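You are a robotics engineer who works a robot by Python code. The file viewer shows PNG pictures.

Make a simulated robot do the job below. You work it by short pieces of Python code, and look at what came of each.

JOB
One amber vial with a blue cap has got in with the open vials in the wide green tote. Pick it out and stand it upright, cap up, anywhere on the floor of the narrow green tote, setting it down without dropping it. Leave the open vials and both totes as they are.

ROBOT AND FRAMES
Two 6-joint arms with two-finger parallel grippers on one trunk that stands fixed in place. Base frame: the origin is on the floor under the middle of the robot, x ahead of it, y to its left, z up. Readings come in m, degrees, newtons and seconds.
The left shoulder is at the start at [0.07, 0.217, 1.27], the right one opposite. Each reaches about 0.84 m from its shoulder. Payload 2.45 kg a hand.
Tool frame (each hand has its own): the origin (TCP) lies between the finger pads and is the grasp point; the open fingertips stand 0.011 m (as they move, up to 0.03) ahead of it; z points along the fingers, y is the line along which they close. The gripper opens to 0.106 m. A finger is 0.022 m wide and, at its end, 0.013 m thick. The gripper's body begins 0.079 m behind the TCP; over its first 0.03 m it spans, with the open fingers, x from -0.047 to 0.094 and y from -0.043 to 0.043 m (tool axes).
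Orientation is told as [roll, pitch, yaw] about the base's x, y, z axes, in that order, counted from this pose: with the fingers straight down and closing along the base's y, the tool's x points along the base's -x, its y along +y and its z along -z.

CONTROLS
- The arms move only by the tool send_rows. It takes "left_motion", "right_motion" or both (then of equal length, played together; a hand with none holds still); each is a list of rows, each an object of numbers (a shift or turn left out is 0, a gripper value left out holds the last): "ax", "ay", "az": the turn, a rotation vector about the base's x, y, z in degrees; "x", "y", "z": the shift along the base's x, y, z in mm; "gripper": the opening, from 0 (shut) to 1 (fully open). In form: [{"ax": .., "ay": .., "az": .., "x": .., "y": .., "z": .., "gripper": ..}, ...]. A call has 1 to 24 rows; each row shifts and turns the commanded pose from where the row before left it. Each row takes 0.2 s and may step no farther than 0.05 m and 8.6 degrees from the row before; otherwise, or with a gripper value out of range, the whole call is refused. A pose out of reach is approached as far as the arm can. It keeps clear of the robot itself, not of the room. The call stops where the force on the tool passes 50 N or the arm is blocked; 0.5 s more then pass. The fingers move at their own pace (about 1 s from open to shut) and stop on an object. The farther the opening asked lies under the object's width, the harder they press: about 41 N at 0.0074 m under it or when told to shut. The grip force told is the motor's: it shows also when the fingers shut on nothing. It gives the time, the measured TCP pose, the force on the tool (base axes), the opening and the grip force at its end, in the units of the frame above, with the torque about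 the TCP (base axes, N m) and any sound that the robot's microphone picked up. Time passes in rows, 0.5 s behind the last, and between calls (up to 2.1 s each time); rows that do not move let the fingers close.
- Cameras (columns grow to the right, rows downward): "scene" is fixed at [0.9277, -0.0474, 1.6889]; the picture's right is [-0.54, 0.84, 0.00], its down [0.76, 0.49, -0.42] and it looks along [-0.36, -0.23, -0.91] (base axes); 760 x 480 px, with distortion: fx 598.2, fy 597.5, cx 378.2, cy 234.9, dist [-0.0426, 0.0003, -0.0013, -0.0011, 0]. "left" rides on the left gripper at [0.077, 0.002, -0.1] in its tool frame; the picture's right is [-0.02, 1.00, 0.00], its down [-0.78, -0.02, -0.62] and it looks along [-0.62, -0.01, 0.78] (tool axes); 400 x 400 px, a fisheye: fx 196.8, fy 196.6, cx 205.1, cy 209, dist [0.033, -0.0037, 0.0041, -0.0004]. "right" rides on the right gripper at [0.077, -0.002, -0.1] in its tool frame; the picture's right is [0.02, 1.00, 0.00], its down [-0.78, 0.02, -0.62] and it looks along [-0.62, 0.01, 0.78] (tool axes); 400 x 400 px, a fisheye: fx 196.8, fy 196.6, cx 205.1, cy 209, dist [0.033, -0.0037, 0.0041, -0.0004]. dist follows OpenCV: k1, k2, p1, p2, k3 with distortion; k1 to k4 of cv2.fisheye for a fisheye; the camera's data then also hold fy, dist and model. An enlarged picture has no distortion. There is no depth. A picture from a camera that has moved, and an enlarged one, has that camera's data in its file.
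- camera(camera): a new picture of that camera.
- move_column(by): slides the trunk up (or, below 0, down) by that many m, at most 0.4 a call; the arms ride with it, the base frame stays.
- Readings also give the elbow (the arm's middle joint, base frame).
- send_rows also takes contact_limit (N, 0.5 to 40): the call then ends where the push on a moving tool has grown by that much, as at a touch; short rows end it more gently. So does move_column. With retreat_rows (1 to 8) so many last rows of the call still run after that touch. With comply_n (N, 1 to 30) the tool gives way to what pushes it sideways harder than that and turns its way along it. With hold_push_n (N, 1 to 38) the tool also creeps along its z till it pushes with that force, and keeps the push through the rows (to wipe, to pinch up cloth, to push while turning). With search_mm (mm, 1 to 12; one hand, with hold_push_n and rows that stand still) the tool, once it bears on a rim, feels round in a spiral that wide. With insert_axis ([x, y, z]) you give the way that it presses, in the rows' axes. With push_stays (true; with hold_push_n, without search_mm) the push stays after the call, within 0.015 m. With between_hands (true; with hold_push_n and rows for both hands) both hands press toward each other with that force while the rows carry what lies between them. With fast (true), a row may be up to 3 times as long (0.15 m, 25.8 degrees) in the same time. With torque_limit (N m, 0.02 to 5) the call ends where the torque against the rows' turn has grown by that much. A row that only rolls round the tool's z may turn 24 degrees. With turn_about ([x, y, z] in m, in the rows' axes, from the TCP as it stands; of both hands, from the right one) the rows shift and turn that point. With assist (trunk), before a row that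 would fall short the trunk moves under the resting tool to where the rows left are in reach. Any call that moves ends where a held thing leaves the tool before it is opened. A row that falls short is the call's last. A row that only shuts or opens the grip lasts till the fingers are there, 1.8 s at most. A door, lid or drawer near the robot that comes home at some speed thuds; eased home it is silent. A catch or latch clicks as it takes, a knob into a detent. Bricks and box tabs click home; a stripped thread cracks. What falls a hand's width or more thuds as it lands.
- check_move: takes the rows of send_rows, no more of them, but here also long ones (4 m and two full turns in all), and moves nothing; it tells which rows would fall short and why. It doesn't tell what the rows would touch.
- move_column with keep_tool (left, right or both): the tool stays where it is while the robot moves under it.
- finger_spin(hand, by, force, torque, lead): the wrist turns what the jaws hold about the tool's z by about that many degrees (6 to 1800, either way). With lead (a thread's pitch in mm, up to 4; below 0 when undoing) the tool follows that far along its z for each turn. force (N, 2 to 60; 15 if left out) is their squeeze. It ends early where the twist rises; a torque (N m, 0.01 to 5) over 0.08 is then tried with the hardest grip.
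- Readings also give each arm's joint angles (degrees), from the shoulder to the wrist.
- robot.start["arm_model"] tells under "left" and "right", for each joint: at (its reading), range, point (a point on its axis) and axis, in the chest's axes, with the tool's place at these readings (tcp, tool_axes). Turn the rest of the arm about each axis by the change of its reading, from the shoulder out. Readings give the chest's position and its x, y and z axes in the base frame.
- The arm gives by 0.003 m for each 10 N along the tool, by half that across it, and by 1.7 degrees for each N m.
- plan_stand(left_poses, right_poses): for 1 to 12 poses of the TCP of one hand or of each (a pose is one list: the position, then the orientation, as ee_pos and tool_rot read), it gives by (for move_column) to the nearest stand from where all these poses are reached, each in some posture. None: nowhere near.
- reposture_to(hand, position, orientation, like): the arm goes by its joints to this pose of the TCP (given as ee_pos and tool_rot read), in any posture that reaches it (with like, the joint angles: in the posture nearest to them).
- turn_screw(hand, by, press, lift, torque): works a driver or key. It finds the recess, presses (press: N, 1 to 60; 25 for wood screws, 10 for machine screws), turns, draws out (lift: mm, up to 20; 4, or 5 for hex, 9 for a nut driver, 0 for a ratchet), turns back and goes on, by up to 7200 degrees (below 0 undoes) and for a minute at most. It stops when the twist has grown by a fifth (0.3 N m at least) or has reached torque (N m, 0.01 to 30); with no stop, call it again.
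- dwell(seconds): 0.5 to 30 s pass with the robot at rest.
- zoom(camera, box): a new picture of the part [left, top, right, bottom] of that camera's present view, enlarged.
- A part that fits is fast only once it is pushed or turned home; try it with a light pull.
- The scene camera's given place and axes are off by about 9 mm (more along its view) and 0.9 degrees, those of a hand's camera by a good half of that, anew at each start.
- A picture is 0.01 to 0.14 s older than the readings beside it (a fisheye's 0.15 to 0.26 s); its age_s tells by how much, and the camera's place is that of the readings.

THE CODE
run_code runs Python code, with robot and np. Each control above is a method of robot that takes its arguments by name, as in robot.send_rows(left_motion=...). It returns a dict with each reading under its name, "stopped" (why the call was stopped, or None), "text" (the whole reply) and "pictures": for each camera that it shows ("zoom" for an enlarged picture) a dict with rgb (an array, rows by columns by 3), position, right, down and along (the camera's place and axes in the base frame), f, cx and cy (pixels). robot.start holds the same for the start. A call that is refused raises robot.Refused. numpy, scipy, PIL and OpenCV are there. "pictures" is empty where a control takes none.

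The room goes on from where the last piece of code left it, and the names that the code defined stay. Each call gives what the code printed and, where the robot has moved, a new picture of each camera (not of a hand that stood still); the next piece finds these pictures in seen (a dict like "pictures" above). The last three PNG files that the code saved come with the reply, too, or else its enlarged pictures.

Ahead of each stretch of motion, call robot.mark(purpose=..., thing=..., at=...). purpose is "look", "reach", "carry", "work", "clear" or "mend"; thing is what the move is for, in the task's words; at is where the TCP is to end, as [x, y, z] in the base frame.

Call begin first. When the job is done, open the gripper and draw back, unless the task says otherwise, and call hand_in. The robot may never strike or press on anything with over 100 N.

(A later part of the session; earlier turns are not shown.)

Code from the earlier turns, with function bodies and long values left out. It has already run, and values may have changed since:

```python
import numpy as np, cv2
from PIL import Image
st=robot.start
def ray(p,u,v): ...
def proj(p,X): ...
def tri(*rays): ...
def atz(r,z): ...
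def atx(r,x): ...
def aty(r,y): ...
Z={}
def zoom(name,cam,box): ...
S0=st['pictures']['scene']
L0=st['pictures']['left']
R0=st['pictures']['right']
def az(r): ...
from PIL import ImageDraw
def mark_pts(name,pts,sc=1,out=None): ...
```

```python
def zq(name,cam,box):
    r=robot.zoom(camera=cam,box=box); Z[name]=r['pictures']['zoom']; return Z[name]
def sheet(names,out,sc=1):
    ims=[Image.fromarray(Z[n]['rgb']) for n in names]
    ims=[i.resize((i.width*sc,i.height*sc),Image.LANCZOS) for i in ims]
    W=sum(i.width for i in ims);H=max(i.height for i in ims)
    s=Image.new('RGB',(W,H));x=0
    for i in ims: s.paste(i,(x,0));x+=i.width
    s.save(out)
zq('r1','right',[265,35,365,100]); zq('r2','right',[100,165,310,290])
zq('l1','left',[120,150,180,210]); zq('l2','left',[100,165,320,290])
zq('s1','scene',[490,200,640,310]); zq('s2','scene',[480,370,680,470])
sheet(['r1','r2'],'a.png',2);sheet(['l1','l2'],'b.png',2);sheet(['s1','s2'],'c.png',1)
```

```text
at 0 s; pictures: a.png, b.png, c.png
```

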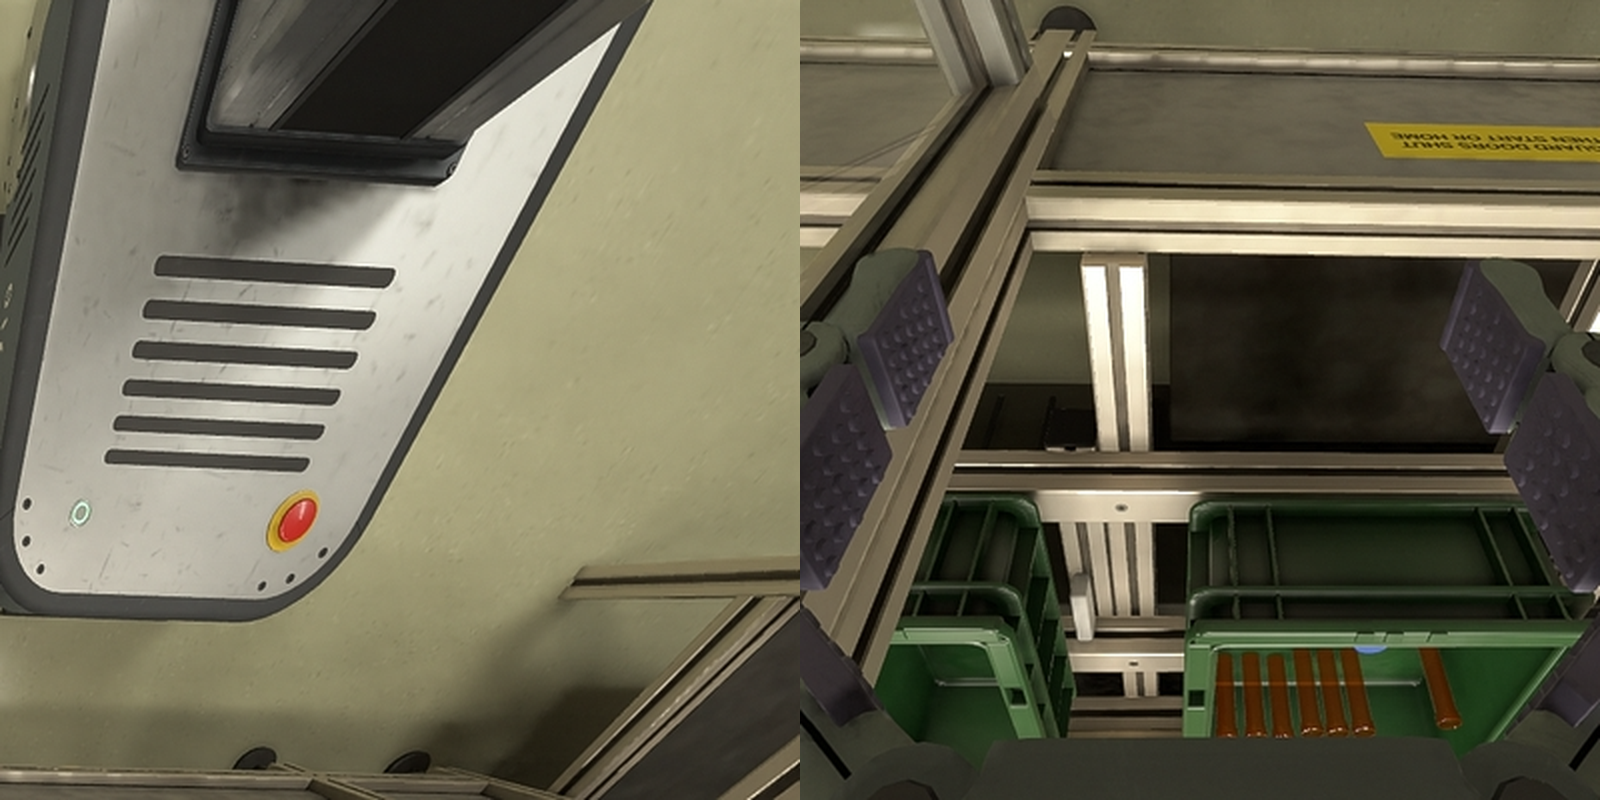

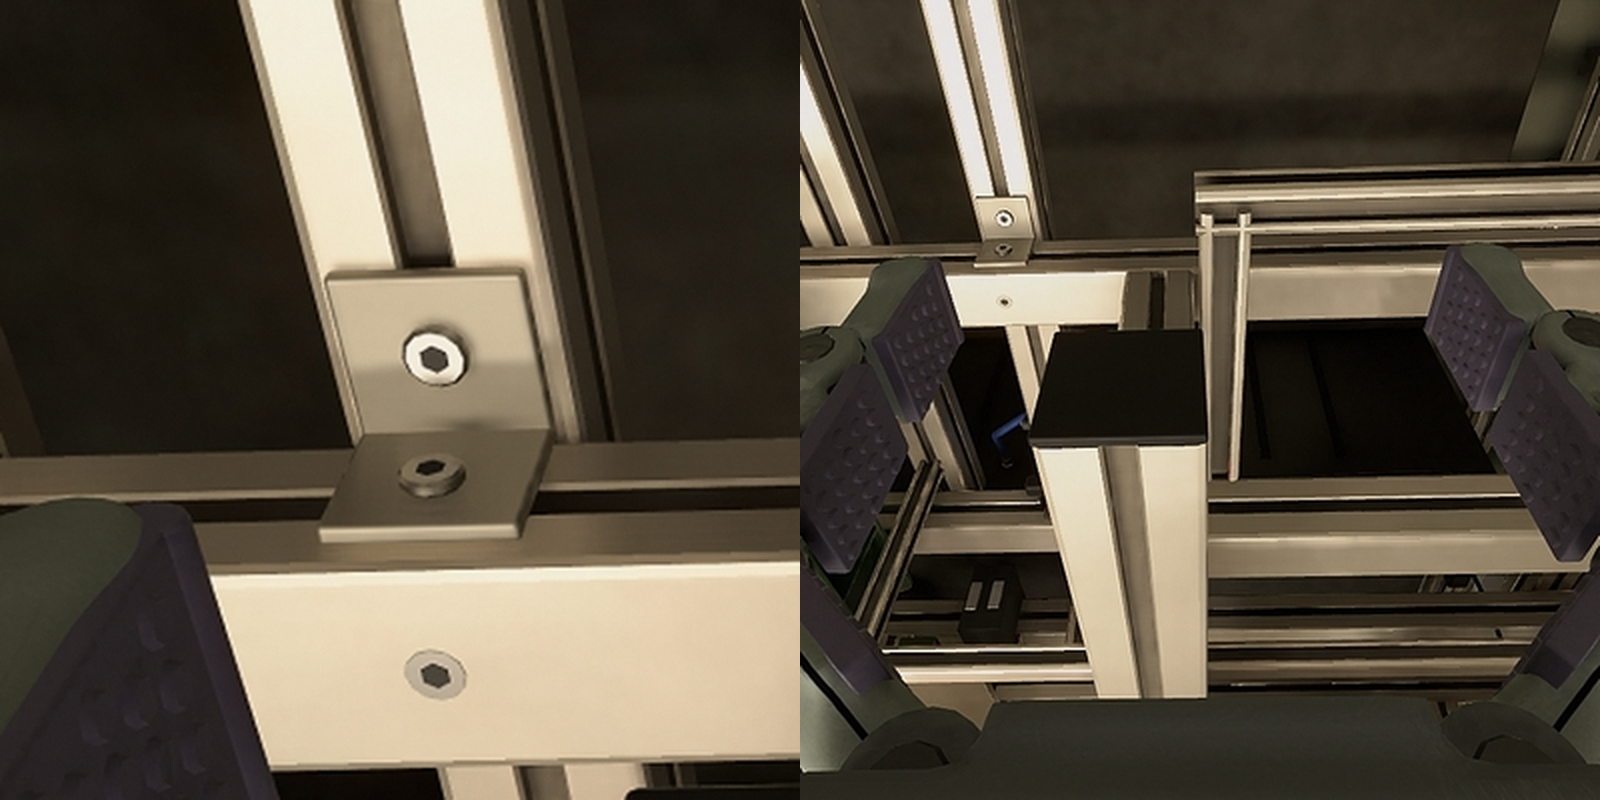

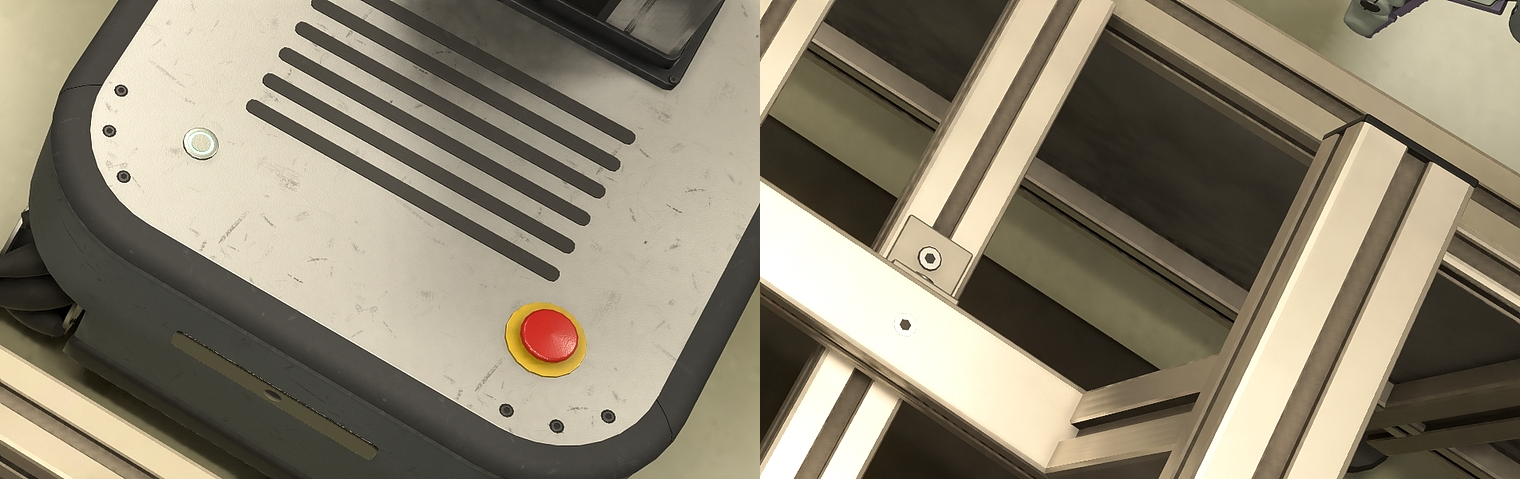

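```python
from scipy.spatial.transform import Rotation as Rot
from scipy.optimize import least_squares
R00=np.diag([-1.,1,-1])
def toolR(rpy): return Rot.from_euler('xyz',rpy,degrees=True).as_matrix()@R00
def rpyof(R): return Rot.from_matrix(R@R00.T).as_euler('xyz',degrees=True)
def fix(p,c):
    # correction in the camera's own axes
    M=np.array([p['right'],p['down'],p['along']],float).T
    U,_,V=np.linalg.svd(M);M=U@V
    q=dict(p); M2=M@Rot.from_rotvec(c[3:]).as_matrix()
    q['position']=np.array(p['position'])+M@c[:3]; q['right'],q['down'],q['along']=M2.T
    return q
h=lambda u,v:((u+.5)/2-.5,(v+.5)/2-.5)
OBS={'led':[('S','s1',(201,143)),('R','r1',h(80,513))],
'a1':[('S','s1',(121,90)),('R','r1',h(27,503))],'a2':[('S','s1',(109,131)),('R','r1',h(26,541))],'a3':[('S','s1',(123,176)),('R','r1',h(40,569))],
'b1':[('S','s1',(608,416)),('R','r1',h(322,552))],'b2':[('S','s1',(556,426)),('R','r1',h(290,578))],'b3':[('S','s1',(506,410)),('R','r1',h(261,586))],
'bolt1':[('S','d',(551,233)),('R','g',(279,146))],'bolt2':[('S','d',(382,449)),('R','g',(287,251))],
'bolt3':[('S','s2',(170,258)),('L','l1',h(435,359))],'bolt4':[('S','s2',(145,325)),('L','l1',h(435,675))],
'be1':[('S','s2',(608,116)),('L','l2',h(231,439))],'be2':[('S','s2',(718,181)),('L','l2',h(407,437))],
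'cap':[('S','a',(375,199)),('L','b',(218,170))]}
TIPS=[('S','m',h(522,686),'right',-1,-1),('S','m',h(570,632),'right',1,-1),('S','m',h(886,880),'right',-1,1),
('S','n',h(678,542),'left',-1,-1),('S','n',h(1109,801),'left',-1,1),
('R','r2',h(130,252),'right',1,-1),('R','r2',h(153,340),'right',-1,-1),('R','r2',h(669,259),'right',1,1),('R','r2',h(640,346),'right',-1,1),
('L','l2',h(140,258),'left',1,-1),('L','l2',h(163,338),'left',-1,-1),('L','l2',h(649,246),'left',1,1),('L','l2',h(625,330),'left',-1,1)]
names=list(OBS)
def ares(p,uv,X):
    o,d=ray(p,*uv); e=X-o; e/=np.linalg.norm(e); return np.cross(d,e)
def res(x):
    C={'S':x[0:6],'R':x[6:12],'L':x[12:18]}; w,zt=x[18:20]; P=dict(zip(names,x[20:].reshape(-1,3)))
    r=[C['S']/np.array([.007,.007,.012,.011,.011,.011]),C['R']/np.array([.004,.004,.006,.006,.006,.006]),C['L']/np.array([.004,.004,.006,.006,.006,.006]),[(w-.0105)/.001,(zt-.0105)/.001]]
    for n in names:
        for c,z,uv in OBS[n]: r.append(ares(fix(Z[z],C[c]),uv,P[n])/(0.0007 if c=='S' else 0.0015))
    for c,z,uv,k,sx,sy in TIPS:
        X=np.array(st[k+'_ee_pos'])+toolR(st[k+'_tool_rot'])@np.array([sx*w,sy*.053,zt])
        r.append(ares(fix(Z[z],C[c]),uv,X)/(0.001 if c=='S' else 0.005))
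    for i in '123': r.append((P['a'+i]-P['b'+i]*[1,-1,1])/0.003)
    r.append([(P['bolt1'][2]-P['bolt2'][2])/.001,(P['bolt1'][2]-P['bolt4'][2])/.001,(P['be1'][2]-P['be2'][2])/.001])
    return np.concatenate(r)
x0=np.concatenate([np.zeros(18),[.0105,.0105]]+[tri(*[ray(Z[z],*uv) for c,z,uv in OBS[n]])[0] for n in names])
s=least_squares(res,x0,x_scale=0.01); x=s.x
print('cost',s.cost,len(s.fun),np.abs(s.fun).max())
C={'S':x[0:6],'R':x[6:12],'L':x[12:18]}
for k in C: print(k,(C[k][:3]*1000).round(1),np.degrees(C[k][3:]).round(2))
print(x[18:20])
for n,P in zip(names,x[20:].reshape(-1,3)): print(n,P.round(4))
rS=lambda z,u,v:ray(fix(Z[z],C['S']),u,v)
rR=lambda z,u,v:ray(fix(Z[z],C['R']),u,v)
rL=lambda z,u,v:ray(fix(Z[z],C['L']),u,v)
Z['S0']=S0;Z['R0']=R0;Z['L0']=L0
print('wide near-right',tri(rS('e',666,234),rL('b',276,137)))
print('wide near-left',tri(rS('e',381,49),rR('c',32,183)))
print('wide far-left',tri(rS('e',91,420),rL('b',237,298)))
print('narrow far-right',tri(rS('d',255,432),rL('b',160,297)))
print('narrow near-right',tri(rS('d',505,131),rR('g',201,227)))
print('narrow near-right inner',tri(rS('d',483,138),rR('g',186,239)))
print('lens',tri(rS('d',340,350),rL('b',68,336)))
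print('open vial',tri(rS('e',209,369),rR('c',61,251)))
for n,r in [('S right',rS('i',325,0)),('S right',rS('i',367,370)),('S left',rS('i',207,0)),('S left',rS('i',320,470)),('S mid',rS('i',268,0)),('R right',rR('g',207,0)),('R right',rR('g',112,255)),('door S',rS('i',360,0)),('door S r',rS('i',423,0))]:
    print(n,[atx(r,x) for x in (0.36,0.40,0.44,0.48,0.52)])
print([atz(rR('R0',*p),0.53) for p in [(153,140),(121,0),(135,141),(96,0)]])
print([atz(rS('i',*p),0.53) for p in [(425,322),(500,160)]])
```

```text
cost 102.78648623394798 155 7.840269423786118
S [-14.   -3.1   8.9] [-0.15 -0.19 -1.2 ]
R [-3.6 -3.   1.2] [0.34 1.06 0.32]
L [-2.6  0.   1.1] [-0.06 -0.18  0.31]
[0.01094777 0.01030976]
led [ 0.1444 -0.1093  0.2413]
a1 [ 0.1416 -0.1691  0.2437]
a2 [ 0.1698 -0.1605  0.2411]
a3 [ 0.191  -0.1376  0.2398]
b1 [0.1651 0.1747 0.2408]
b2 [0.1881 0.1538 0.2394]
b3 [0.197  0.1252 0.2394]
bolt1 [ 0.695  -0.4195  0.5648]
bolt2 [ 0.9803 -0.4206  0.5646]
bolt3 [0.6532 0.0908 0.5278]
bolt4 [0.6964 0.0903 0.565 ]
be1 [0.5734 0.1739 0.7983]
be2 [0.5733 0.2192 0.7988]
cap [ 0.7509 -0.2149  0.6546]
wide near-right (array([ 0.6654, -0.0707,  0.6868]), [0.0021, 0.0021])
wide near-left (array([ 0.6644, -0.3618,  0.6903]), [0.0028, 0.0028])
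wide far-left (array([ 1.0344, -0.359 ,  0.6915]), [0.0047, 0.0047])
narrow far-right (array([ 1.0304, -0.4865,  0.6901]), [0.0026, 0.0026])
narrow near-right (array([ 0.658 , -0.4869,  0.6874]), [0.0027, 0.0027])
narrow near-right inner (array([ 0.6774, -0.5025,  0.6889]), [0.0007, 0.0007])
lens (array([ 0.9297, -0.4396,  0.7716]), [0.0023, 0.0023])
open vial (array([ 0.9534, -0.3212,  0.6458]), [0.0023, 0.0023])
S right [array([ 0.36  , -0.5522,  0.9761]), array([ 0.4   , -0.5179,  1.0257]), array([ 0.44  , -0.4835,  1.0752]), array([ 0.48  , -0.4491,  1.1248]), array([ 0.52  , -0.4148,  1.1744])]
S right [array([ 0.36  , -0.5468,  0.3006]), array([ 0.4   , -0.5128,  0.3976]), array([ 0.44  , -0.4788,  0.4946]), array([ 0.48  , -0.4448,  0.5916]), array([ 0.52  , -0.4109,  0.6886])]
S left [array([ 0.36  , -0.7023,  0.8963]), array([ 0.4   , -0.6574,  0.9515]), array([ 0.44  , -0.6125,  1.0066]), array([ 0.48  , -0.5676,  1.0618]), array([ 0.52  , -0.5227,  1.117 ])]
S left [array([ 0.36  , -0.6898, -0.2533]), array([ 0.4   , -0.6458, -0.1174]), array([ 0.44  , -0.6018,  0.0184]), array([ 0.48  , -0.5577,  0.1543]), array([ 0.52  , -0.5137,  0.2902])]
S mid [array([ 0.36  , -0.6208,  0.9397]), array([ 0.4   , -0.5816,  0.9918]), array([ 0.44  , -0.5424,  1.0439]), array([ 0.48  , -0.5032,  1.096 ]), array([ 0.52  , -0.464 ,  1.1482])]
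R right [array([ 0.36  , -0.4278,  0.7221]), array([ 0.4   , -0.4451,  0.6656]), array([ 0.44  , -0.4624,  0.6092]), array([ 0.48  , -0.4797,  0.5527]), array([ 0.52  , -0.4969,  0.4963])]
R right [array([ 0.36  , -0.4291,  0.846 ]), array([ 0.4   , -0.4468,  0.8281]), array([ 0.44  , -0.4644,  0.8101]), array([ 0.48  , -0.4821,  0.7922]), array([ 0.52  , -0.4998,  0.7742])]
door S [array([ 0.36  , -0.5134,  0.9968]), array([ 0.4   , -0.4817,  1.0449]), array([ 0.44  , -0.4501,  1.093 ]), array([ 0.48  , -0.4185,  1.1411]), array([ 0.52  , -0.3868,  1.1892])]
door S r [array([ 0.36  , -0.4488,  1.0311]), array([ 0.4   , -0.4217,  1.0768]), array([ 0.44  , -0.3946,  1.1225]), array([ 0.48  , -0.3675,  1.1682]), array([ 0.52  , -0.3404,  1.2139])]
[array([ 0.3517, -0.4642,  0.53  ]), array([ 0.0756, -0.5115,  0.53  ]), array([ 0.3521, -0.5017,  0.53  ]), array([ 0.0638, -0.5593,  0.53  ])]
[array([ 0.3607, -0.4462,  0.53  ]), array([ 0.1006, -0.5025,  0.53  ])]
at 0 s; pictures: none, as the robot has not moved
```

```python
VERT=[('S','i',(325,0),(367,370)),('S','i',(207,0),(320,470)),('S','i',(360,0),(388,333)),('R','g',(207,0),(112,255))]
def res(x):
    C={'S':x[0:6],'R':x[6:12],'L':x[12:18]}; w,zt=x[18:20]; P=dict(zip(names,x[20:].reshape(-1,3)))
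    r=[C['S']/np.array([.007,.007,.012,.011,.011,.011]),C['R']/np.array([.004,.004,.006,.006,.006,.006]),C['L']/np.array([.004,.004,.006,.006,.006,.006]),[(w-.0105)/.001,(zt-.0105)/.001]]
    for n in names:
        for c,z,uv in OBS[n]: r.append(ares(fix(Z[z],C[c]),uv,P[n])/(0.0007 if c=='S' else 0.0015))
    for c,z,uv,k,sx,sy in TIPS:
        X=np.array(st[k+'_ee_pos'])+toolR(st[k+'_tool_rot'])@np.array([sx*w,sy*.053,zt])
        r.append(ares(fix(Z[z],C[c]),uv,X)/(0.001 if c=='S' else 0.005))
    for i in '123': r.append([(P['a'+i]-P['b'+i])[2]/0.003])
    r.append([(P['bolt1'][2]-P['bolt2'][2])/.001,(P['bolt1'][2]-P['bolt4'][2])/.001,(P['be1'][2]-P['be2'][2])/.001])
    for c,z,a,b in VERT:
        p=fix(Z[z],C[c]); n=np.cross(ray(p,*a)[1],ray(p,*b)[1]); r.append([n[2]/np.linalg.norm(n)/0.004])
    return np.concatenate(r)
s=least_squares(res,x0,x_scale=0.01); x=s.x
print('cost',s.cost,len(s.fun),np.abs(s.fun).max())
C={'S':x[0:6],'R':x[6:12],'L':x[12:18]}
for k in C: print(k,(C[k][:3]*1000).round(1),np.degrees(C[k][3:]).round(2))
print(x[18:20])
for n,P in zip(names,x[20:].reshape(-1,3)): print(n,P.round(4))
print('wide near-right',tri(rS('e',666,234),rL('b',276,137)))
print('wide near-left',tri(rS('e',381,49),rR('c',32,183)))
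print('wide far-left',tri(rS('e',91,420),rL('b',237,298)))
print('narrow far-right',tri(rS('d',255,432),rL('b',160,297)))
print('narrow near-right',tri(rS('d',505,131),rR('g',201,227)))
print('narrow near-right inner',tri(rS('d',483,138),rR('g',186,239)))
print('lens',tri(rS('d',340,350),rL('b',68,336)))
print('open vial',tri(rS('e',209,369),rR('c',61,251)))
for n,r in [('S right',rS('i',325,0)),('S right',rS('i',367,370)),('S left',rS('i',207,0)),('S left',rS('i',320,470)),('S mid',rS('i',268,0)),('R right',rR('g',207,0)),('R right',rR('g',112,255)),('door S',rS('i',360,0)),('door S r',rS('i',423,0))]:
    print(n,[atx(r,x) for x in (0.36,0.40,0.44,0.48,0.52)])
print([atz(rR('R0',*p),0.53) for p in [(153,140),(121,0),(135,141),(96,0)]])
print([atz(rS('i',*p),0.53) for p in [(425,322),(500,160)]])
z=0.688
print(z,[atz(rS('d',*p),z) for p in [(378,52),(507,130),(255,433),(165,365),(380,78),(483,138),(250,408)]])
print(z,[atz(rS('e',*p),z) for p in [(381,49),(666,234),(91,420),(388,80),(636,238),(128,420)]])
for z in (0.56,0.57,0.58):
    print(z,atz(rS('a',381,261),z),[atz(rS('e',*p),z) for p in [(395,130),(613,277),(172,430)]],[atz(rS('d',*p),z) for p in [(409,125),(209,352)]])
zoom('o','scene',[150,170,300,290]);zoom('p','scene',[20,90,240,300])
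```

```text
cost 9.60303899947824 153 1.6002494838700272
S [-2.7  0.5  7.1] [ 0.08 -0.82 -1.01]
R [-2.  -2.9  1.6] [0.36 0.45 0.21]
L [-2.2  0.2  1.1] [ 0.02 -0.38  0.18]
[0.01100863 0.01028498]
led [ 0.1468 -0.1155  0.2425]
a1 [ 0.1407 -0.174   0.2408]
a2 [ 0.17   -0.1667  0.2409]
a3 [ 0.1926 -0.1447  0.2414]
b1 [0.1707 0.1673 0.2408]
b2 [0.1936 0.1447 0.2414]
b3 [0.2011 0.1158 0.2415]
bolt1 [ 0.6953 -0.4231  0.5642]
bolt2 [ 0.9815 -0.4245  0.5638]
bolt3 [0.6538 0.0887 0.526 ]
bolt4 [0.6969 0.0885 0.5642]
be1 [0.574  0.1736 0.7978]
be2 [0.574  0.2191 0.7982]
cap [ 0.751  -0.2158  0.6558]
wide near-right (array([ 0.6655, -0.0713,  0.6875]), [0.0018, 0.0018])
wide near-left (array([ 0.6641, -0.3638,  0.6899]), [0.0033, 0.0033])
wide far-left (array([ 1.0349, -0.3599,  0.693 ]), [0.0042, 0.0042])
narrow far-right (array([ 1.0313, -0.4882,  0.6919]), [0.0022, 0.0022])
narrow near-right (array([ 0.6577, -0.4893,  0.688 ]), [0.0025, 0.0025])
narrow near-right inner (array([ 0.6772, -0.505 ,  0.6896]), [0.0005, 0.0005])
lens (array([ 0.9299, -0.44  ,  0.7737]), [0.0019, 0.0019])
open vial (array([ 0.9543, -0.3244,  0.6443]), [0.0009, 0.0009])
S right [array([ 0.36  , -0.5499,  0.9804]), array([ 0.4   , -0.5147,  1.0299]), array([ 0.44  , -0.4795,  1.0794]), array([ 0.48  , -0.4443,  1.1289]), array([ 0.52  , -0.4091,  1.1784])]
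S right [array([ 0.36  , -0.5541,  0.3002]), array([ 0.4   , -0.5186,  0.3977]), array([ 0.44  , -0.4831,  0.4952]), array([ 0.48  , -0.4476,  0.5927]), array([ 0.52  , -0.4121,  0.6902])]
S left [array([ 0.36  , -0.7014,  0.9017]), array([ 0.4   , -0.6555,  0.9567]), array([ 0.44  , -0.6096,  1.0118]), array([ 0.48  , -0.5638,  1.0669]), array([ 0.52  , -0.5179,  1.1219])]
S left [array([ 0.36  , -0.7062, -0.26  ]), array([ 0.4  , -0.66 , -0.123]), array([ 0.44  , -0.6137,  0.014 ]), array([ 0.48  , -0.5675,  0.151 ]), array([ 0.52  , -0.5213,  0.2881])]
S mid [array([ 0.36  , -0.619 ,  0.9445]), array([ 0.4   , -0.5789,  0.9965]), array([ 0.44  , -0.5389,  1.0486]), array([ 0.48  , -0.4988,  1.1006]), array([ 0.52  , -0.4587,  1.1527])]
R right [array([ 0.36  , -0.4286,  0.7222]), array([ 0.4   , -0.4466,  0.6658]), array([ 0.44  , -0.4647,  0.6094]), array([ 0.48  , -0.4828,  0.553 ]), array([ 0.52  , -0.5008,  0.4965])]
R right [array([ 0.36  , -0.4287,  0.8462]), array([ 0.4   , -0.4468,  0.8284]), array([ 0.44  , -0.4649,  0.8106]), array([ 0.48  , -0.4829,  0.7927]), array([ 0.52  , -0.501 ,  0.7749])]
door S [array([ 0.36  , -0.5107,  1.0007]), array([ 0.4   , -0.4782,  1.0488]), array([ 0.44  , -0.4458,  1.0969]), array([ 0.48  , -0.4134,  1.145 ]), array([ 0.52  , -0.3809,  1.1931])]
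door S r [array([ 0.36  , -0.4456,  1.0345]), array([ 0.4   , -0.4177,  1.0802]), array([ 0.44  , -0.3899,  1.1259]), array([ 0.48  , -0.3621,  1.1716]), array([ 0.52  , -0.3342,  1.2173])]
[array([ 0.3516, -0.4668,  0.53  ]), array([ 0.0747, -0.5131,  0.53  ]), array([ 0.3519, -0.5046,  0.53  ]), array([ 0.0624, -0.5611,  0.53  ])]
[array([ 0.3603, -0.4501,  0.53  ]), array([ 0.0996, -0.507 ,  0.53  ])]
0.688 [array([ 0.6598, -0.6679,  0.688 ]), array([ 0.6553, -0.491 ,  0.688 ]), array([ 1.0308, -0.4909,  0.688 ]), array([ 1.0329, -0.6076,  0.688 ]), array([ 0.683 , -0.6445,  0.688 ]), array([ 0.6767, -0.5062,  0.688 ]), array([ 1.0168, -0.5111,  0.688 ])]
0.688 [array([ 0.6634, -0.361 ,  0.688 ]), array([ 0.6643, -0.0725,  0.688 ]), array([ 1.0327, -0.3648,  0.688 ]), array([ 0.6831, -0.339 ,  0.688 ]), array([ 0.6807, -0.0911,  0.688 ]), array([ 1.0169, -0.3412,  0.688 ])]
0.56 [ 0.7494 -0.2187  0.56  ] [array([ 0.6888, -0.3406,  0.56  ]), array([ 0.6908, -0.0951,  0.56  ]), array([ 1.0134, -0.3417,  0.56  ])] [array([ 0.6804, -0.6494,  0.56  ]), array([ 1.0099, -0.65  ,  0.56  ])]
0.57 [ 0.751  -0.2172  0.57  ] [array([ 0.6909, -0.338 ,  0.57  ]), array([ 0.6929, -0.0948,  0.57  ]), array([ 1.0126, -0.3391,  0.57  ])] [array([ 0.6826, -0.644 ,  0.57  ]), array([ 1.0091, -0.6447,  0.57  ])]
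0.58 [ 0.7526 -0.2157  0.58  ] [array([ 0.693 , -0.3354,  0.58  ]), array([ 0.695 , -0.0944,  0.58  ]), array([ 1.0119, -0.3365,  0.58  ])] [array([ 0.6848, -0.6387,  0.58  ]), array([ 1.0084, -0.6393,  0.58  ])]
o {'position': array([ 0.9277, -0.0474,  1.6889]), 'right': array([-0.5402,  0.8415,  0.    ]), 'down': array([ 0.7617,  0.489 , -0.425 ]), 'along': array([-0.3576, -0.2296, -0.9052]), 'f': 2372.3, 'cx': 990.1, 'cy': 258.4, 'age_s': 0.125, 'rgb': (479, 760, 3)}
p {'position': array([ 0.9277, -0.0474,  1.6889]), 'right': array([-0.5402,  0.8415,  0.    ]), 'down': array([ 0.7617,  0.489 , -0.425 ]), 'along': array([-0.3576, -0.2296, -0.9052]), 'f': 1341.2, 'cx': 905.8, 'cy': 329.8, 'age_s': 0.125, 'rgb': (479, 760, 3)}
at 0 s; pictures: o.png, p.png
```

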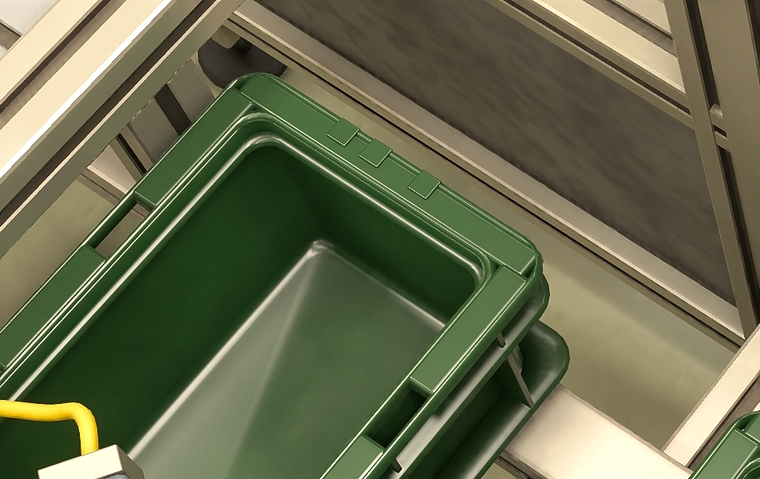

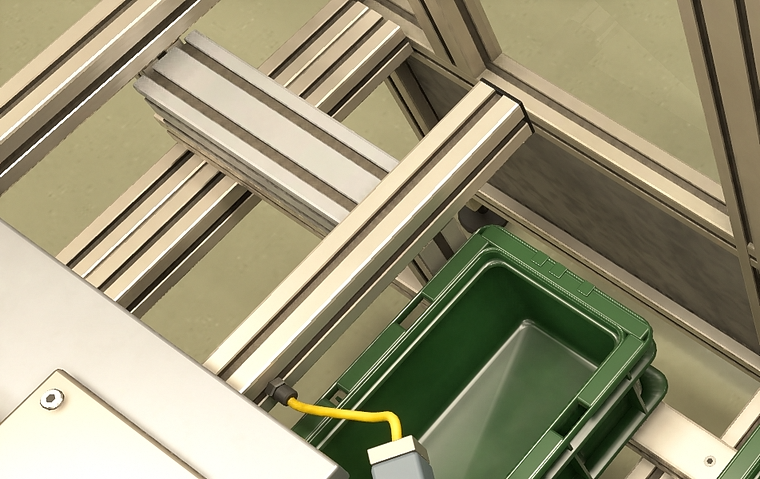

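```python
AM=st['arm_model']; CP=np.array(st['chest position']); CA=np.array(st['chest axes']).T
def fk(side,q,dz=0):
    m=AM[side]; R=np.eye(3); t=np.zeros(3); pts=[]
    for i in range(7):
        p=np.array(m['point'][i]); a=np.array(m['axis'][i],float)
        pts.append(R@p+t)
        if np.linalg.norm(a)>0:
            Ri=Rot.from_rotvec(a/np.linalg.norm(a)*np.radians(q[i]-m['at'][i])).as_matrix()
            t=R@(p-Ri@p)+t; R=R@Ri
    tcp=R@np.array(m['tcp'])+t; Rt=R@np.array(m['tool_axes']).T
    o=CP+[0,0,dz]
    return CA@tcp+o, CA@Rt, [CA@p+o for p in pts]
IDX=[0,1,3,4,5,6]
def ik(side,P,R,q0,dz=0):
    rg=np.array(AM[side]['range'])[IDX]
    def full(v): q=np.zeros(7);q[IDX]=v;return q
    def f(v):
        p,r,_=fk(side,full(v),dz); return np.concatenate([(p-P)*1000,Rot.from_matrix(r@R.T).as_rotvec()*200])
    s=least_squares(f,np.clip(np.array(q0)[IDX],rg[:,0]+.1,rg[:,1]-.1),bounds=(rg[:,0],rg[:,1]),max_nfev=60)
    return full(s.x),np.linalg.norm(s.fun)
def Rof(tilt,azi): return Rot.from_euler('z',azi,degrees=True).as_matrix()@Rot.from_euler('y',-tilt,degrees=True).as_matrix()@R00
print(Rof(30,0)[:,2], fk('right',st['right_joint angles'])[0], fk('left',st['left_joint angles'])[0])
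print('beam',[atz(rS('p',*p),0.798) for p in [(483,80),(521,102),(240,392)]],'plate',[atz(rS('d',262,240),z) for z in (0.81,0.82)])
G0=np.array([0.751,-0.216,0.650])
for G,azs in ((G0,(0,-20)),(np.array([0.73,-0.565,0.65]),(-28,-40))):
  for tilt in (28,32,36,40):
    for azi in azs:
      for dz in (-0.25,-0.32,-0.40):
        R=Rof(tilt,azi);P=G-0.017*R[:,2]
        q,e=ik('right',P,R,[60,15,0,40,0,-60,0],dz); pts=fk('right',q,dz)[2]
        print(G[1],tilt,azi,dz,q.round(0),round(e,1),pts[3].round(3),pts[5].round(3),round(np.linalg.norm(pts[5]-pts[1]),3))
```

```text
[ 0.5        0.        -0.8660254] [ 0.30725294 -0.36767312  0.80543183] [0.52957773 0.21631061 0.8056634 ]
beam [array([ 0.589 , -0.6927,  0.798 ]), array([ 0.5882, -0.6534,  0.798 ]), array([ 0.8899, -0.6562,  0.798 ])] plate [array([ 0.8938, -0.55  ,  0.81  ]), array([ 0.8942, -0.5442,  0.82  ])]
-0.216 28 0 -0.25 [ 50.  -0.   0.  46.  -0. -68.   0.] 0.0 [ 0.317 -0.216  0.852] [ 0.641 -0.216  0.857] 0.594
-0.216 28 0 -0.32 [ 53.  -0.   0.  54.  -0. -79.   0.] 0.0 [ 0.324 -0.216  0.792] [ 0.641 -0.216  0.857] 0.579
-0.216 28 0 -0.4 [ 59.  -0.   0.  58.  -0. -88.   0.] 0.0 [ 0.339 -0.216  0.74 ] [ 0.641 -0.216  0.857] 0.572
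-0.216 28 -20 -0.25 [ 53.  -4.   0.  41. -14. -68.  25.] 0.0 [ 0.325 -0.196  0.865] [ 0.648 -0.179  0.857] 0.602
-0.216 28 -20 -0.32 [ 55.  -4.   0.  50. -13. -79.  22.] 0.0 [ 0.329 -0.195  0.803] [ 0.648 -0.179  0.857] 0.587
-0.216 28 -20 -0.4 [ 61.  -4.   0.  54. -13. -88.  21.] 0.0 [ 0.343 -0.195  0.75 ] [ 0.648 -0.179  0.857] 0.58
-0.216 32 0 -0.25 [ 46.  -0.   0.  52.  -0. -66.   0.] 0.0 [ 0.304 -0.216  0.833] [ 0.627 -0.216  0.848] 0.583
-0.216 32 0 -0.32 [ 49.  -0.   0.  60.  -0. -76.   0.] 0.0 [ 0.312 -0.216  0.774] [ 0.627 -0.216  0.848] 0.567
-0.216 32 0 -0.4 [ 55.  -0.   0.  64.  -0. -86.   0.] 0.0 [ 0.329 -0.216  0.721] [ 0.627 -0.216  0.848] 0.558
-0.216 32 -20 -0.25 [ 49.  -5.   0.  47. -16. -66.  25.] 0.0 [ 0.311 -0.193  0.845] [ 0.634 -0.174  0.848] 0.592
-0.216 32 -20 -0.32 [ 51.  -5.   0.  56. -15. -77.  22.] 0.0 [ 0.318 -0.191  0.785] [ 0.634 -0.174  0.848] 0.576
-0.216 32 -20 -0.4 [ 57.  -5.   0.  60. -15. -87.  20.] 0.0 [ 0.333 -0.19   0.731] [ 0.634 -0.174  0.848] 0.567
-0.216 36 0 -0.25 [ 42.  -0.   0.  57.  -0. -63.   0.] 0.0 [ 0.29  -0.216  0.818] [ 0.613 -0.216  0.839] 0.573
-0.216 36 0 -0.32 [ 45.  -0.   0.  65.  -0. -74.   0.] 0.0 [ 0.3   -0.216  0.759] [ 0.613 -0.216  0.839] 0.555
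-0.216 36 0 -0.4 [ 51.  -0.   0.  69.  -0. -84.   0.] 0.0 [ 0.319 -0.216  0.705] [ 0.613 -0.216  0.839] 0.545
-0.216 36 -20 -0.25 [ 45.  -5.   0.  52. -19. -64.  26.] 0.0 [ 0.299 -0.189  0.829] [ 0.622 -0.169  0.839] 0.583
-0.216 36 -20 -0.32 [ 47.  -6.   0.  61. -18. -74.  23.] 0.0 [ 0.306 -0.187  0.769] [ 0.622 -0.169  0.839] 0.565
-0.216 36 -20 -0.4 [ 53.  -6.   0.  65. -17. -84.  20.] 0.0 [ 0.323 -0.186  0.715] [ 0.622 -0.169  0.839] 0.555
-0.216 40 0 -0.25 [ 39.  -0.   0.  61.  -0. -60.   0.] 0.0 [ 0.278 -0.216  0.805] [ 0.601 -0.216  0.829] 0.564
-0.216 40 0 -0.32 [ 41.  -0.   0.  69.  -0. -70.   0.] 0.0 [ 0.288 -0.216  0.745] [ 0.601 -0.216  0.829] 0.545
-0.216 40 0 -0.4 [ 47.  -0.   0.  73.  -0. -81.   0.] 0.0 [ 0.308 -0.216  0.69 ] [ 0.601 -0.216  0.829] 0.533
-0.216 40 -20 -0.25 [ 41.  -6.   0.  56. -21. -61.  27.] 0.0 [ 0.287 -0.186  0.816] [ 0.61  -0.165  0.829] 0.575
-0.216 40 -20 -0.32 [ 44.  -7.   0.  65. -20. -71.  23.] 0.0 [ 0.295 -0.183  0.756] [ 0.61  -0.165  0.829] 0.556
-0.216 40 -20 -0.4 [ 50.  -7.   0.  69. -20. -81.  20.] 0.0 [ 0.313 -0.181  0.7  ] [ 0.61  -0.165  0.829] 0.544
-0.565 28 -28 -0.25 [ 66.  27.   0.  11.  10. -47.   2.] 27.5 [ 0.324 -0.351  0.94 ] [ 0.601 -0.496  0.854] 0.623
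-0.565 28 -28 -0.32 [ 74.  28.   0.  11.   7. -55.   1.] 15.8 [ 0.331 -0.354  0.903] [ 0.614 -0.503  0.853] 0.623
-0.565 28 -28 -0.4 [ 82.  28.   0.  11.   3. -64.   1.] 10.4 [ 0.334 -0.356  0.861] [ 0.62  -0.507  0.853] 0.623
-0.565 28 -40 -0.25 [ 67.  25.   0.  11.   1. -48.  19.] 29.5 [ 0.329 -0.343  0.94 ] [ 0.609 -0.479  0.854] 0.623
-0.565 28 -40 -0.32 [ 74.  26.   0.  11.  -1. -56.  17.] 17.9 [ 0.335 -0.345  0.903] [ 0.623 -0.485  0.853] 0.623
-0.565 28 -40 -0.4 [ 82.  26.   0.  11.  -4. -64.  16.] 12.5 [ 0.339 -0.347  0.861] [ 0.63  -0.487  0.853] 0.623
-0.565 32 -28 -0.25 [ 66.  27.   0.  11.  10. -44.   2.] 18.8 [ 0.324 -0.351  0.936] [ 0.599 -0.495  0.846] 0.623
-0.565 32 -28 -0.32 [ 73.  27.   0.  11.   7. -53.   1.] 6.3 [ 0.33  -0.354  0.9  ] [ 0.613 -0.503  0.847] 0.623
-0.565 32 -28 -0.4 [ 81.  28.   0.  11.   4. -61.   1.] 0.3 [ 0.334 -0.356  0.859] [ 0.62  -0.507  0.848] 0.623
-0.565 32 -40 -0.25 [ 66.  25.   0.  11.  -1. -45.  20.] 21.2 [ 0.329 -0.341  0.936] [ 0.609 -0.475  0.846] 0.623
-0.565 32 -40 -0.32 [ 73.  25.   0.  11.  -3. -53.  19.] 8.8 [ 0.336 -0.344  0.9  ] [ 0.624 -0.481  0.846] 0.623
-0.565 32 -40 -0.4 [ 82.  26.   0.  11.  -5. -62.  17.] 2.7 [ 0.339 -0.345  0.859] [ 0.632 -0.484  0.847] 0.623
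-0.565 36 -28 -0.25 [ 65.  27.   0.  11.  10. -41.   2.] 10.5 [ 0.323 -0.35   0.932] [ 0.597 -0.494  0.838] 0.623
-0.565 36 -28 -0.32 [ 65.  28.   0.  23.  10. -55.   3.] 0.0 [ 0.32  -0.356  0.864] [ 0.609 -0.5    0.839] 0.619
-0.565 36 -28 -0.4 [ 67.  29.   0.  34.   9. -67.   4.] 0.0 [ 0.319 -0.362  0.793] [ 0.609 -0.5    0.839] 0.61
-0.565 36 -40 -0.25 [ 65.  24.   0.  11.  -3. -42.  22.] 13.4 [ 0.328 -0.339  0.932] [ 0.608 -0.471  0.838] 0.623
-0.565 36 -40 -0.32 [ 73.  25.   0.  11.  -5. -51.  20.] 0.0 [ 0.336 -0.342  0.896] [ 0.625 -0.477  0.839] 0.623
-0.565 36 -40 -0.4 [ 69.  26.   0.  30.  -2. -67.  18.] 0.0 [ 0.33  -0.348  0.803] [ 0.625 -0.477  0.839] 0.614
-0.565 40 -28 -0.25 [ 64.  26.   0.  11.  10. -37.   2.] 2.7 [ 0.321 -0.349  0.928] [ 0.594 -0.493  0.829] 0.623
-0.565 40 -28 -0.32 [ 56.  29.   0.  36.  12. -55.   6.] 0.0 [ 0.303 -0.36   0.829] [ 0.597 -0.494  0.829] 0.608
-0.565 40 -28 -0.4 [ 60.  30.   0.  44.  11. -67.   6.] 0.0 [ 0.307 -0.367  0.766] [ 0.597 -0.494  0.829] 0.598
-0.565 40 -40 -0.25 [ 64.  24.   0.  11.  -6. -39.  25.] 6.1 [ 0.328 -0.336  0.928] [ 0.607 -0.466  0.829] 0.623
-0.565 40 -40 -0.32 [ 59.  25.   0.  32.  -2. -56.  23.] 0.0 [ 0.316 -0.344  0.838] [ 0.615 -0.468  0.829] 0.612
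-0.565 40 -40 -0.4 [ 62.  27.   0.  41.  -1. -67.  20.] 0.0 [ 0.319 -0.35   0.772] [ 0.615 -0.468  0.829] 0.602
at 0 s; pictures: none, as the robot has not moved
```

```python
T0=np.array(st['right_ee_pos']);Rt0=toolR(st['right_tool_rot'])
def intool(r,xt,T=T0,R=Rt0):
    o=R.T@(r[0]-T);d=R.T@r[1]; return (o+d*(xt-o[0])/d[0]).round(4)
for uv in [(957,745),(937,828),(484,498),(484,590)]: print('S',intool(rS('m',*h(*uv)),-0.012))
for uv in [(131,515),(686,519),(185,430),(632,434)]: print('R',intool(rR('R0',*h(*uv)),0.012))
for uv in [(130,252),(62,337),(100,425),(742,343),(706,432)]: print('pad',intool(rR('r2',*h(*uv)),0.011),intool(rR('r2',*h(*uv)),-0.011))
print('body edge',[intool(rR('r2',*h(420,740)),xx) for xx in (0.02,0.025,0.03,0.035)])
print('cam in m',proj(fix(Z['m'],C['S']),fix(R0,C['R'])['position'])*2,'cam in n',proj(fix(Z['n'],C['S']),fix(L0,C['L'])['position'])*2)
for nm,uv in [('outer near',(400,150)),('inner near top',(390,190)),('ledge near',(385,203)),('outer +y',(480,335)),('inner +y',(452,322)),('outer -y',(185,140)),('inner -y top',(205,155)),('ledge -y',(215,178))]:
    print(nm,atz(rS('o',*uv),0.689),atz(rS('o',*uv),0.675))
zq('r3','right',[40,180,160,340]);zq('r4','right',[260,180,380,340]);sheet(['r3','r4'],'a.png',2)
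```

```text
S [-0.012   0.0668 -0.0527]
S [-0.012   0.0655 -0.02  ]
S [-0.012  -0.0657 -0.0531]
S [-0.012  -0.0652 -0.0199]
R [ 0.012  -0.0667 -0.0516]
R [ 0.012   0.0664 -0.0517]
R [ 0.012  -0.0652 -0.02  ]
R [ 0.012   0.0648 -0.0194]
pad [ 0.011  -0.0531  0.0104] [-0.011  -0.0695  0.0457]
pad [ 0.011  -0.0557 -0.0161] [-0.011  -0.073   0.0107]
pad [ 0.011  -0.0427 -0.0354] [-0.011  -0.0557 -0.015 ]
pad [ 0.011   0.057  -0.0155] [-0.011   0.0764  0.0115]
pad [ 0.011   0.0431 -0.0357] [-0.011   0.058  -0.0153]
body edge [array([ 0.02  ,  0.0005, -0.078 ]), array([ 0.025 ,  0.0002, -0.0797]), array([ 0.03  , -0.    , -0.0815]), array([ 0.035 , -0.0003, -0.0832])]
cam in m [921.53658832 231.15928711] cam in n [1266.23412272  228.60254107]
outer near [ 0.6502 -0.5811  0.689 ] [ 0.6463 -0.5886  0.675 ]
inner near top [ 0.6692 -0.5713  0.689 ] [ 0.6656 -0.5786  0.675 ]
ledge near [ 0.6758 -0.5688  0.689 ] [ 0.6722 -0.5761  0.675 ]
outer +y [ 0.7034 -0.489   0.689 ] [ 0.7002 -0.4952  0.675 ]
inner +y [ 0.7055 -0.5038  0.689 ] [ 0.7024 -0.5101  0.675 ]
outer -y [ 0.703  -0.6696  0.689 ] [ 0.6998 -0.6783  0.675 ]
inner -y top [ 0.7037 -0.6562  0.689 ] [ 0.7006 -0.6648  0.675 ]
ledge -y [ 0.7103 -0.644   0.689 ] [ 0.7073 -0.6524  0.675 ]
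at 0 s; pictures: a.png
```

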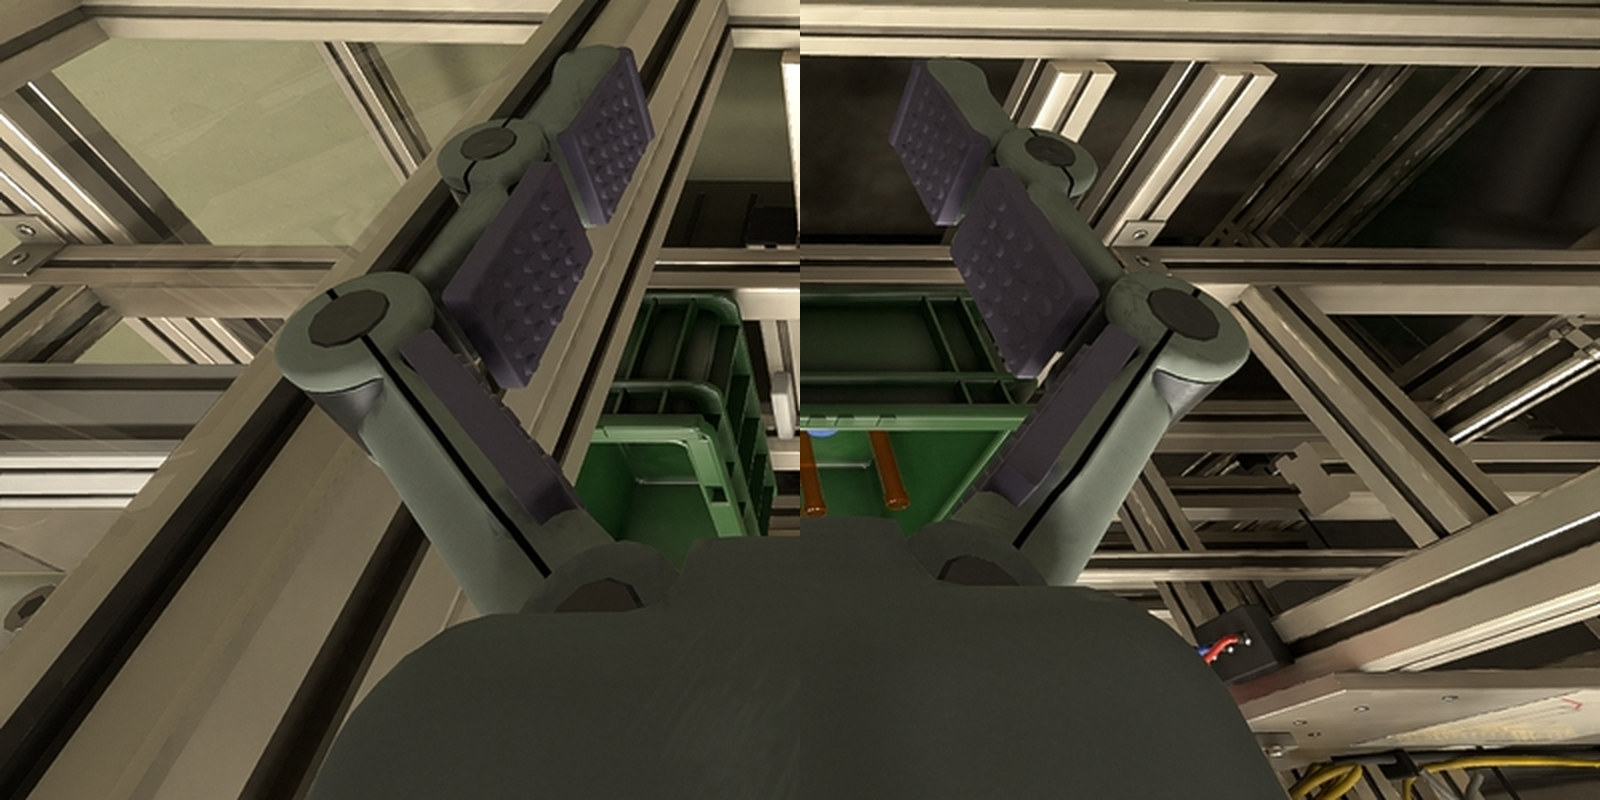

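```python
def grip_pts(w):
    hw=w/2; ky=hw+0.0135; kz=-0.09+np.sqrt(0.06**2-(ky-0.02)**2)-0.0003; kz=min(kz,-0.0325); tip=kz+0.0625
    P=[]
    for s_ in (-1,1):
        for xx in (-0.012,0,0.012):
            for zc in (kz,kz+0.0325):
                for a in np.arange(0,360,30): P.append([xx,s_*(ky+0.0078*np.cos(np.radians(a))),zc+0.0078*np.sin(np.radians(a))])
            for zz in np.linspace(kz,tip,8):
                P+= [[xx,s_*hw,zz],[xx,s_*(hw+0.014),zz]]
            for f in np.linspace(0,1,8):
                for o in (-0.012,0.007): P.append([xx,s_*(ky*f+0.02*(1-f)+o),kz*f-0.09*(1-f)])
    nf=len(P)
    for xx in np.linspace(-0.03,0.03,7):
        for yy in np.linspace(-0.043,0.043,9):
            for zz in (-0.079,-0.1,-0.125): P.append([xx,yy,zz])
    nb=len(P)
    for xx,zz in [(0.094,-0.086),(0.085,-0.09),(0.075,-0.097),(0.062,-0.108),(0.105,-0.11)]:
        for yy in np.linspace(-0.022,0.022,5): P.append([xx,yy,zz])
    return np.array(P),nf,nb,tip
def boxd(P,lo,hi):
    q=np.maximum(np.array(lo)-P,P-np.array(hi)); return np.linalg.norm(np.maximum(q,0),axis=1)+np.minimum(q.max(1),0)
def tote(x0,x1,y0,y1):
    B=[]
    for t,zt in ((0.018,0.690),(0.026,0.676)):
        B+=[((x0,y0,0.56),(x0+t,y1,zt)),((x1-t,y0,0.56),(x1,y1,zt)),((x0,y0,0.56),(x1,y0+t-.002,zt)),((x0,y1-t+.002,0.56),(x1,y1,zt))]
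    return B
BOX=tote(0.652,1.037,-0.670,-0.488)+tote(0.657,1.04,-0.366,-0.068)
def clear(T,R,w):
    P,nf,nb,_=grip_pts(w); W=P@R.T+T
    d=np.min([boxd(W,*b) for b in BOX],axis=0); return np.array([d[:nf].min(),d[nf:nb].min(),d[nb:].min()])
SH=fk('right',st['right_joint angles'],-0.38)[2][1]; print(SH)
GO=0.020
for tilt in (30,33,36,39,42):
    best=[]
    for azi in range(-60,-14,5):
        R=Rof(tilt,azi)
        for gx in np.arange(0.705,0.765,0.004):
            for gy in np.arange(-0.59,-0.535,0.004):
                G=np.array([gx,gy,0.650]);T=G-GO*R[:,2];W=T-0.217*R[:,2]
                r=np.linalg.norm(W-SH)
                if 0.606<r<0.612: 
                    c=clear(T,R,0.040);best.append((round(c.min(),4),azi,round(gx,3),round(gy,3),c.round(4),round(r,3)))
    best.sort(key=lambda b:-b[0]); print(tilt,best[:2]); R=Rof(tilt,0);print('   pick',clear(G0-GO*R[:,2],R,0.055).round(4))
```

```text
[ 0.06935869 -0.21691416  0.88925821]
30 [(np.float64(-0.0038), -20, np.float64(0.713), np.float64(-0.554), array([-0.0038,  0.0307,  0.0531]), np.float64(0.61)), (np.float64(-0.0039), -25, np.float64(0.713), np.float64(-0.558), array([-0.0039,  0.0307,  0.048 ]), np.float64(0.611))]
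   pick [0.0339 0.0307 0.0369]
33 [(np.float64(0.0007), -15, np.float64(0.721), np.float64(-0.558), array([0.0007, 0.0267, 0.0507]), np.float64(0.612)), (np.float64(0.0005), -20, np.float64(0.721), np.float64(-0.562), array([0.0005, 0.0267, 0.0458]), np.float64(0.611))]
   pick [0.0301 0.0267 0.0369]
36 [(np.float64(0.0046), -15, np.float64(0.729), np.float64(-0.562), array([0.0046, 0.0225, 0.0436]), np.float64(0.611)), (np.float64(0.0038), -20, np.float64(0.729), np.float64(-0.566), array([0.0038, 0.0225, 0.0386]), np.float64(0.61))]
   pick [0.026  0.0225 0.037 ]
39 [(np.float64(0.0078), -20, np.float64(0.737), np.float64(-0.57), array([0.0078, 0.0181, 0.0317]), np.float64(0.61)), (np.float64(0.0071), -25, np.float64(0.737), np.float64(-0.574), array([0.0071, 0.0181, 0.0255]), np.float64(0.611))]
   pick [0.0219 0.0181 0.0381]
42 [(np.float64(0.0101), -25, np.float64(0.745), np.float64(-0.578), array([0.0101, 0.0135, 0.0192]), np.float64(0.611)), (np.float64(0.0096), -30, np.float64(0.745), np.float64(-0.578), array([0.0096, 0.0135, 0.0121]), np.float64(0.611))]
   pick [0.0179 0.0135 0.04  ]
at 0 s; pictures: none, as the robot has not moved
```

```python
def postd(A,B):
    P=A+np.linspace(0,1,60)[:,None]*(B-A); return boxd(P,(0.44,-0.56,0),(0.485,-0.483,2)).min()
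def grip_pts2(w,flip):
    P,nf,nb,tip=grip_pts(w)
    bx=np.array([[-0.047,yy,zz] for yy in np.linspace(-0.017,0.017,4) for zz in (-0.09,-0.105,-0.12)])
    P=np.vstack([P,bx])
    if flip: P=P*[-1,-1,1]
    return P,nf,nb
LO=np.array([b[0] for b in BOX]);HI=np.array([b[1] for b in BOX])
def clear2(T,R,GP):
    P,nf,nb=GP; W=(P@R.T+T)[None]
    q=np.maximum(LO[:,None]-W,W-HI[:,None]); d=(np.linalg.norm(np.maximum(q,0),axis=2)+np.minimum(q.max(2),0)).min(0)
    return np.array([d[:nf].min(),d[nf:nb].min(),d[nb:].min()])
for flip in (0,1):
  GP=grip_pts2(0.039,flip)
  for tilt in (33,36,39,42,45):
    best=[]
    for azi in range(-70,-19,4):
        R=Rof(tilt,azi)
        for gy in np.arange(-0.59,-0.535,0.003):
            off=-(0.022+0.217)*R[:,2]; wy=gy+off[1]-SH[1]; wz=0.651+off[2]-0.87
            gx=np.sqrt(0.616**2-wy**2-wz**2)+SH[0]-off[0]
            G=np.array([gx,gy,0.651]);T=G-0.022*R[:,2];W=T-0.217*R[:,2]
            c=np.append(clear2(T,R,GP),postd(SH,W)-0.045);best.append((round(float(c.min()),4),azi,round(float(gx),3),round(float(gy),3),c.round(4)))
    best.sort(key=lambda b:-b[0]); print(flip,tilt,*best[:3],sep='\n   ')
```

```text
0
   33
   (0.003, -34, 0.729, -0.563, array([0.003 , 0.0294, 0.028 , 0.0089]))
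   (0.0021, -30, 0.73, -0.563, array([0.0038, 0.0294, 0.0289, 0.0021]))
   (0.0018, -34, 0.728, -0.566, array([0.0018, 0.0294, 0.0275, 0.0063]))
0
   36
   (0.0075, -34, 0.737, -0.569, array([0.0075, 0.0251, 0.0189, 0.0086]))
   (0.0062, -38, 0.735, -0.569, array([0.0062, 0.0251, 0.0192, 0.0157]))
   (0.006, -34, 0.736, -0.572, array([0.007 , 0.0251, 0.0184, 0.006 ]))
0
   39
   (0.0093, -38, 0.741, -0.578, array([0.0093, 0.0206, 0.0109, 0.013 ]))
   (0.0093, -38, 0.743, -0.575, array([0.0093, 0.0206, 0.0104, 0.0156]))
   (0.0082, -42, 0.74, -0.575, array([0.0082, 0.0206, 0.0126, 0.0227]))
0
   42
   (0.0077, -46, 0.744, -0.578, array([0.0087, 0.016 , 0.0077, 0.0325]))
   (0.0065, -46, 0.745, -0.575, array([0.0065, 0.016 , 0.0094, 0.0351]))
   (0.006, -50, 0.74, -0.575, array([0.006 , 0.016 , 0.0123, 0.0415]))
0
   45
   (0.0063, -50, 0.747, -0.578, array([0.0063, 0.0112, 0.0083, 0.0447]))
   (0.006, -50, 0.745, -0.581, array([0.0077, 0.0112, 0.006 , 0.0421]))
   (0.0058, -50, 0.743, -0.587, array([0.0061, 0.0112, 0.0058, 0.0369]))
1
   33
   (0.003, -34, 0.729, -0.563, array([0.003 , 0.0294, 0.0293, 0.0089]))
   (0.0021, -30, 0.73, -0.563, array([0.0038, 0.0294, 0.0293, 0.0021]))
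   (0.0018, -34, 0.728, -0.566, array([0.0018, 0.0294, 0.0293, 0.0063]))
1
   36
   (0.0075, -34, 0.737, -0.569, array([0.0075, 0.0251, 0.024 , 0.0086]))
   (0.0062, -38, 0.735, -0.569, array([0.0062, 0.0251, 0.024 , 0.0157]))
   (0.006, -34, 0.736, -0.572, array([0.007 , 0.0251, 0.024 , 0.006 ]))
1
   39
   (0.0093, -38, 0.741, -0.578, array([0.0093, 0.0206, 0.0185, 0.013 ]))
   (0.0093, -38, 0.743, -0.575, array([0.0093, 0.0206, 0.0185, 0.0156]))
   (0.0082, -42, 0.74, -0.575, array([0.0082, 0.0206, 0.0185, 0.0227]))
1
   42
   (0.0119, -38, 0.748, -0.584, array([0.0119, 0.016 , 0.0128, 0.0127]))
   (0.0116, -38, 0.75, -0.581, array([0.0116, 0.016 , 0.0128, 0.0153]))
   (0.0105, -42, 0.746, -0.581, array([0.0105, 0.016 , 0.0128, 0.0228]))
1
   45
   (0.007, -50, 0.745, -0.581, array([0.0077, 0.0112, 0.007 , 0.0421]))
   (0.007, -46, 0.747, -0.59, array([0.0085, 0.0112, 0.007 , 0.0275]))
   (0.007, -46, 0.748, -0.587, array([0.0096, 0.0112, 0.007 , 0.0301]))
at 0 s; pictures: none, as the robot has not moved
```

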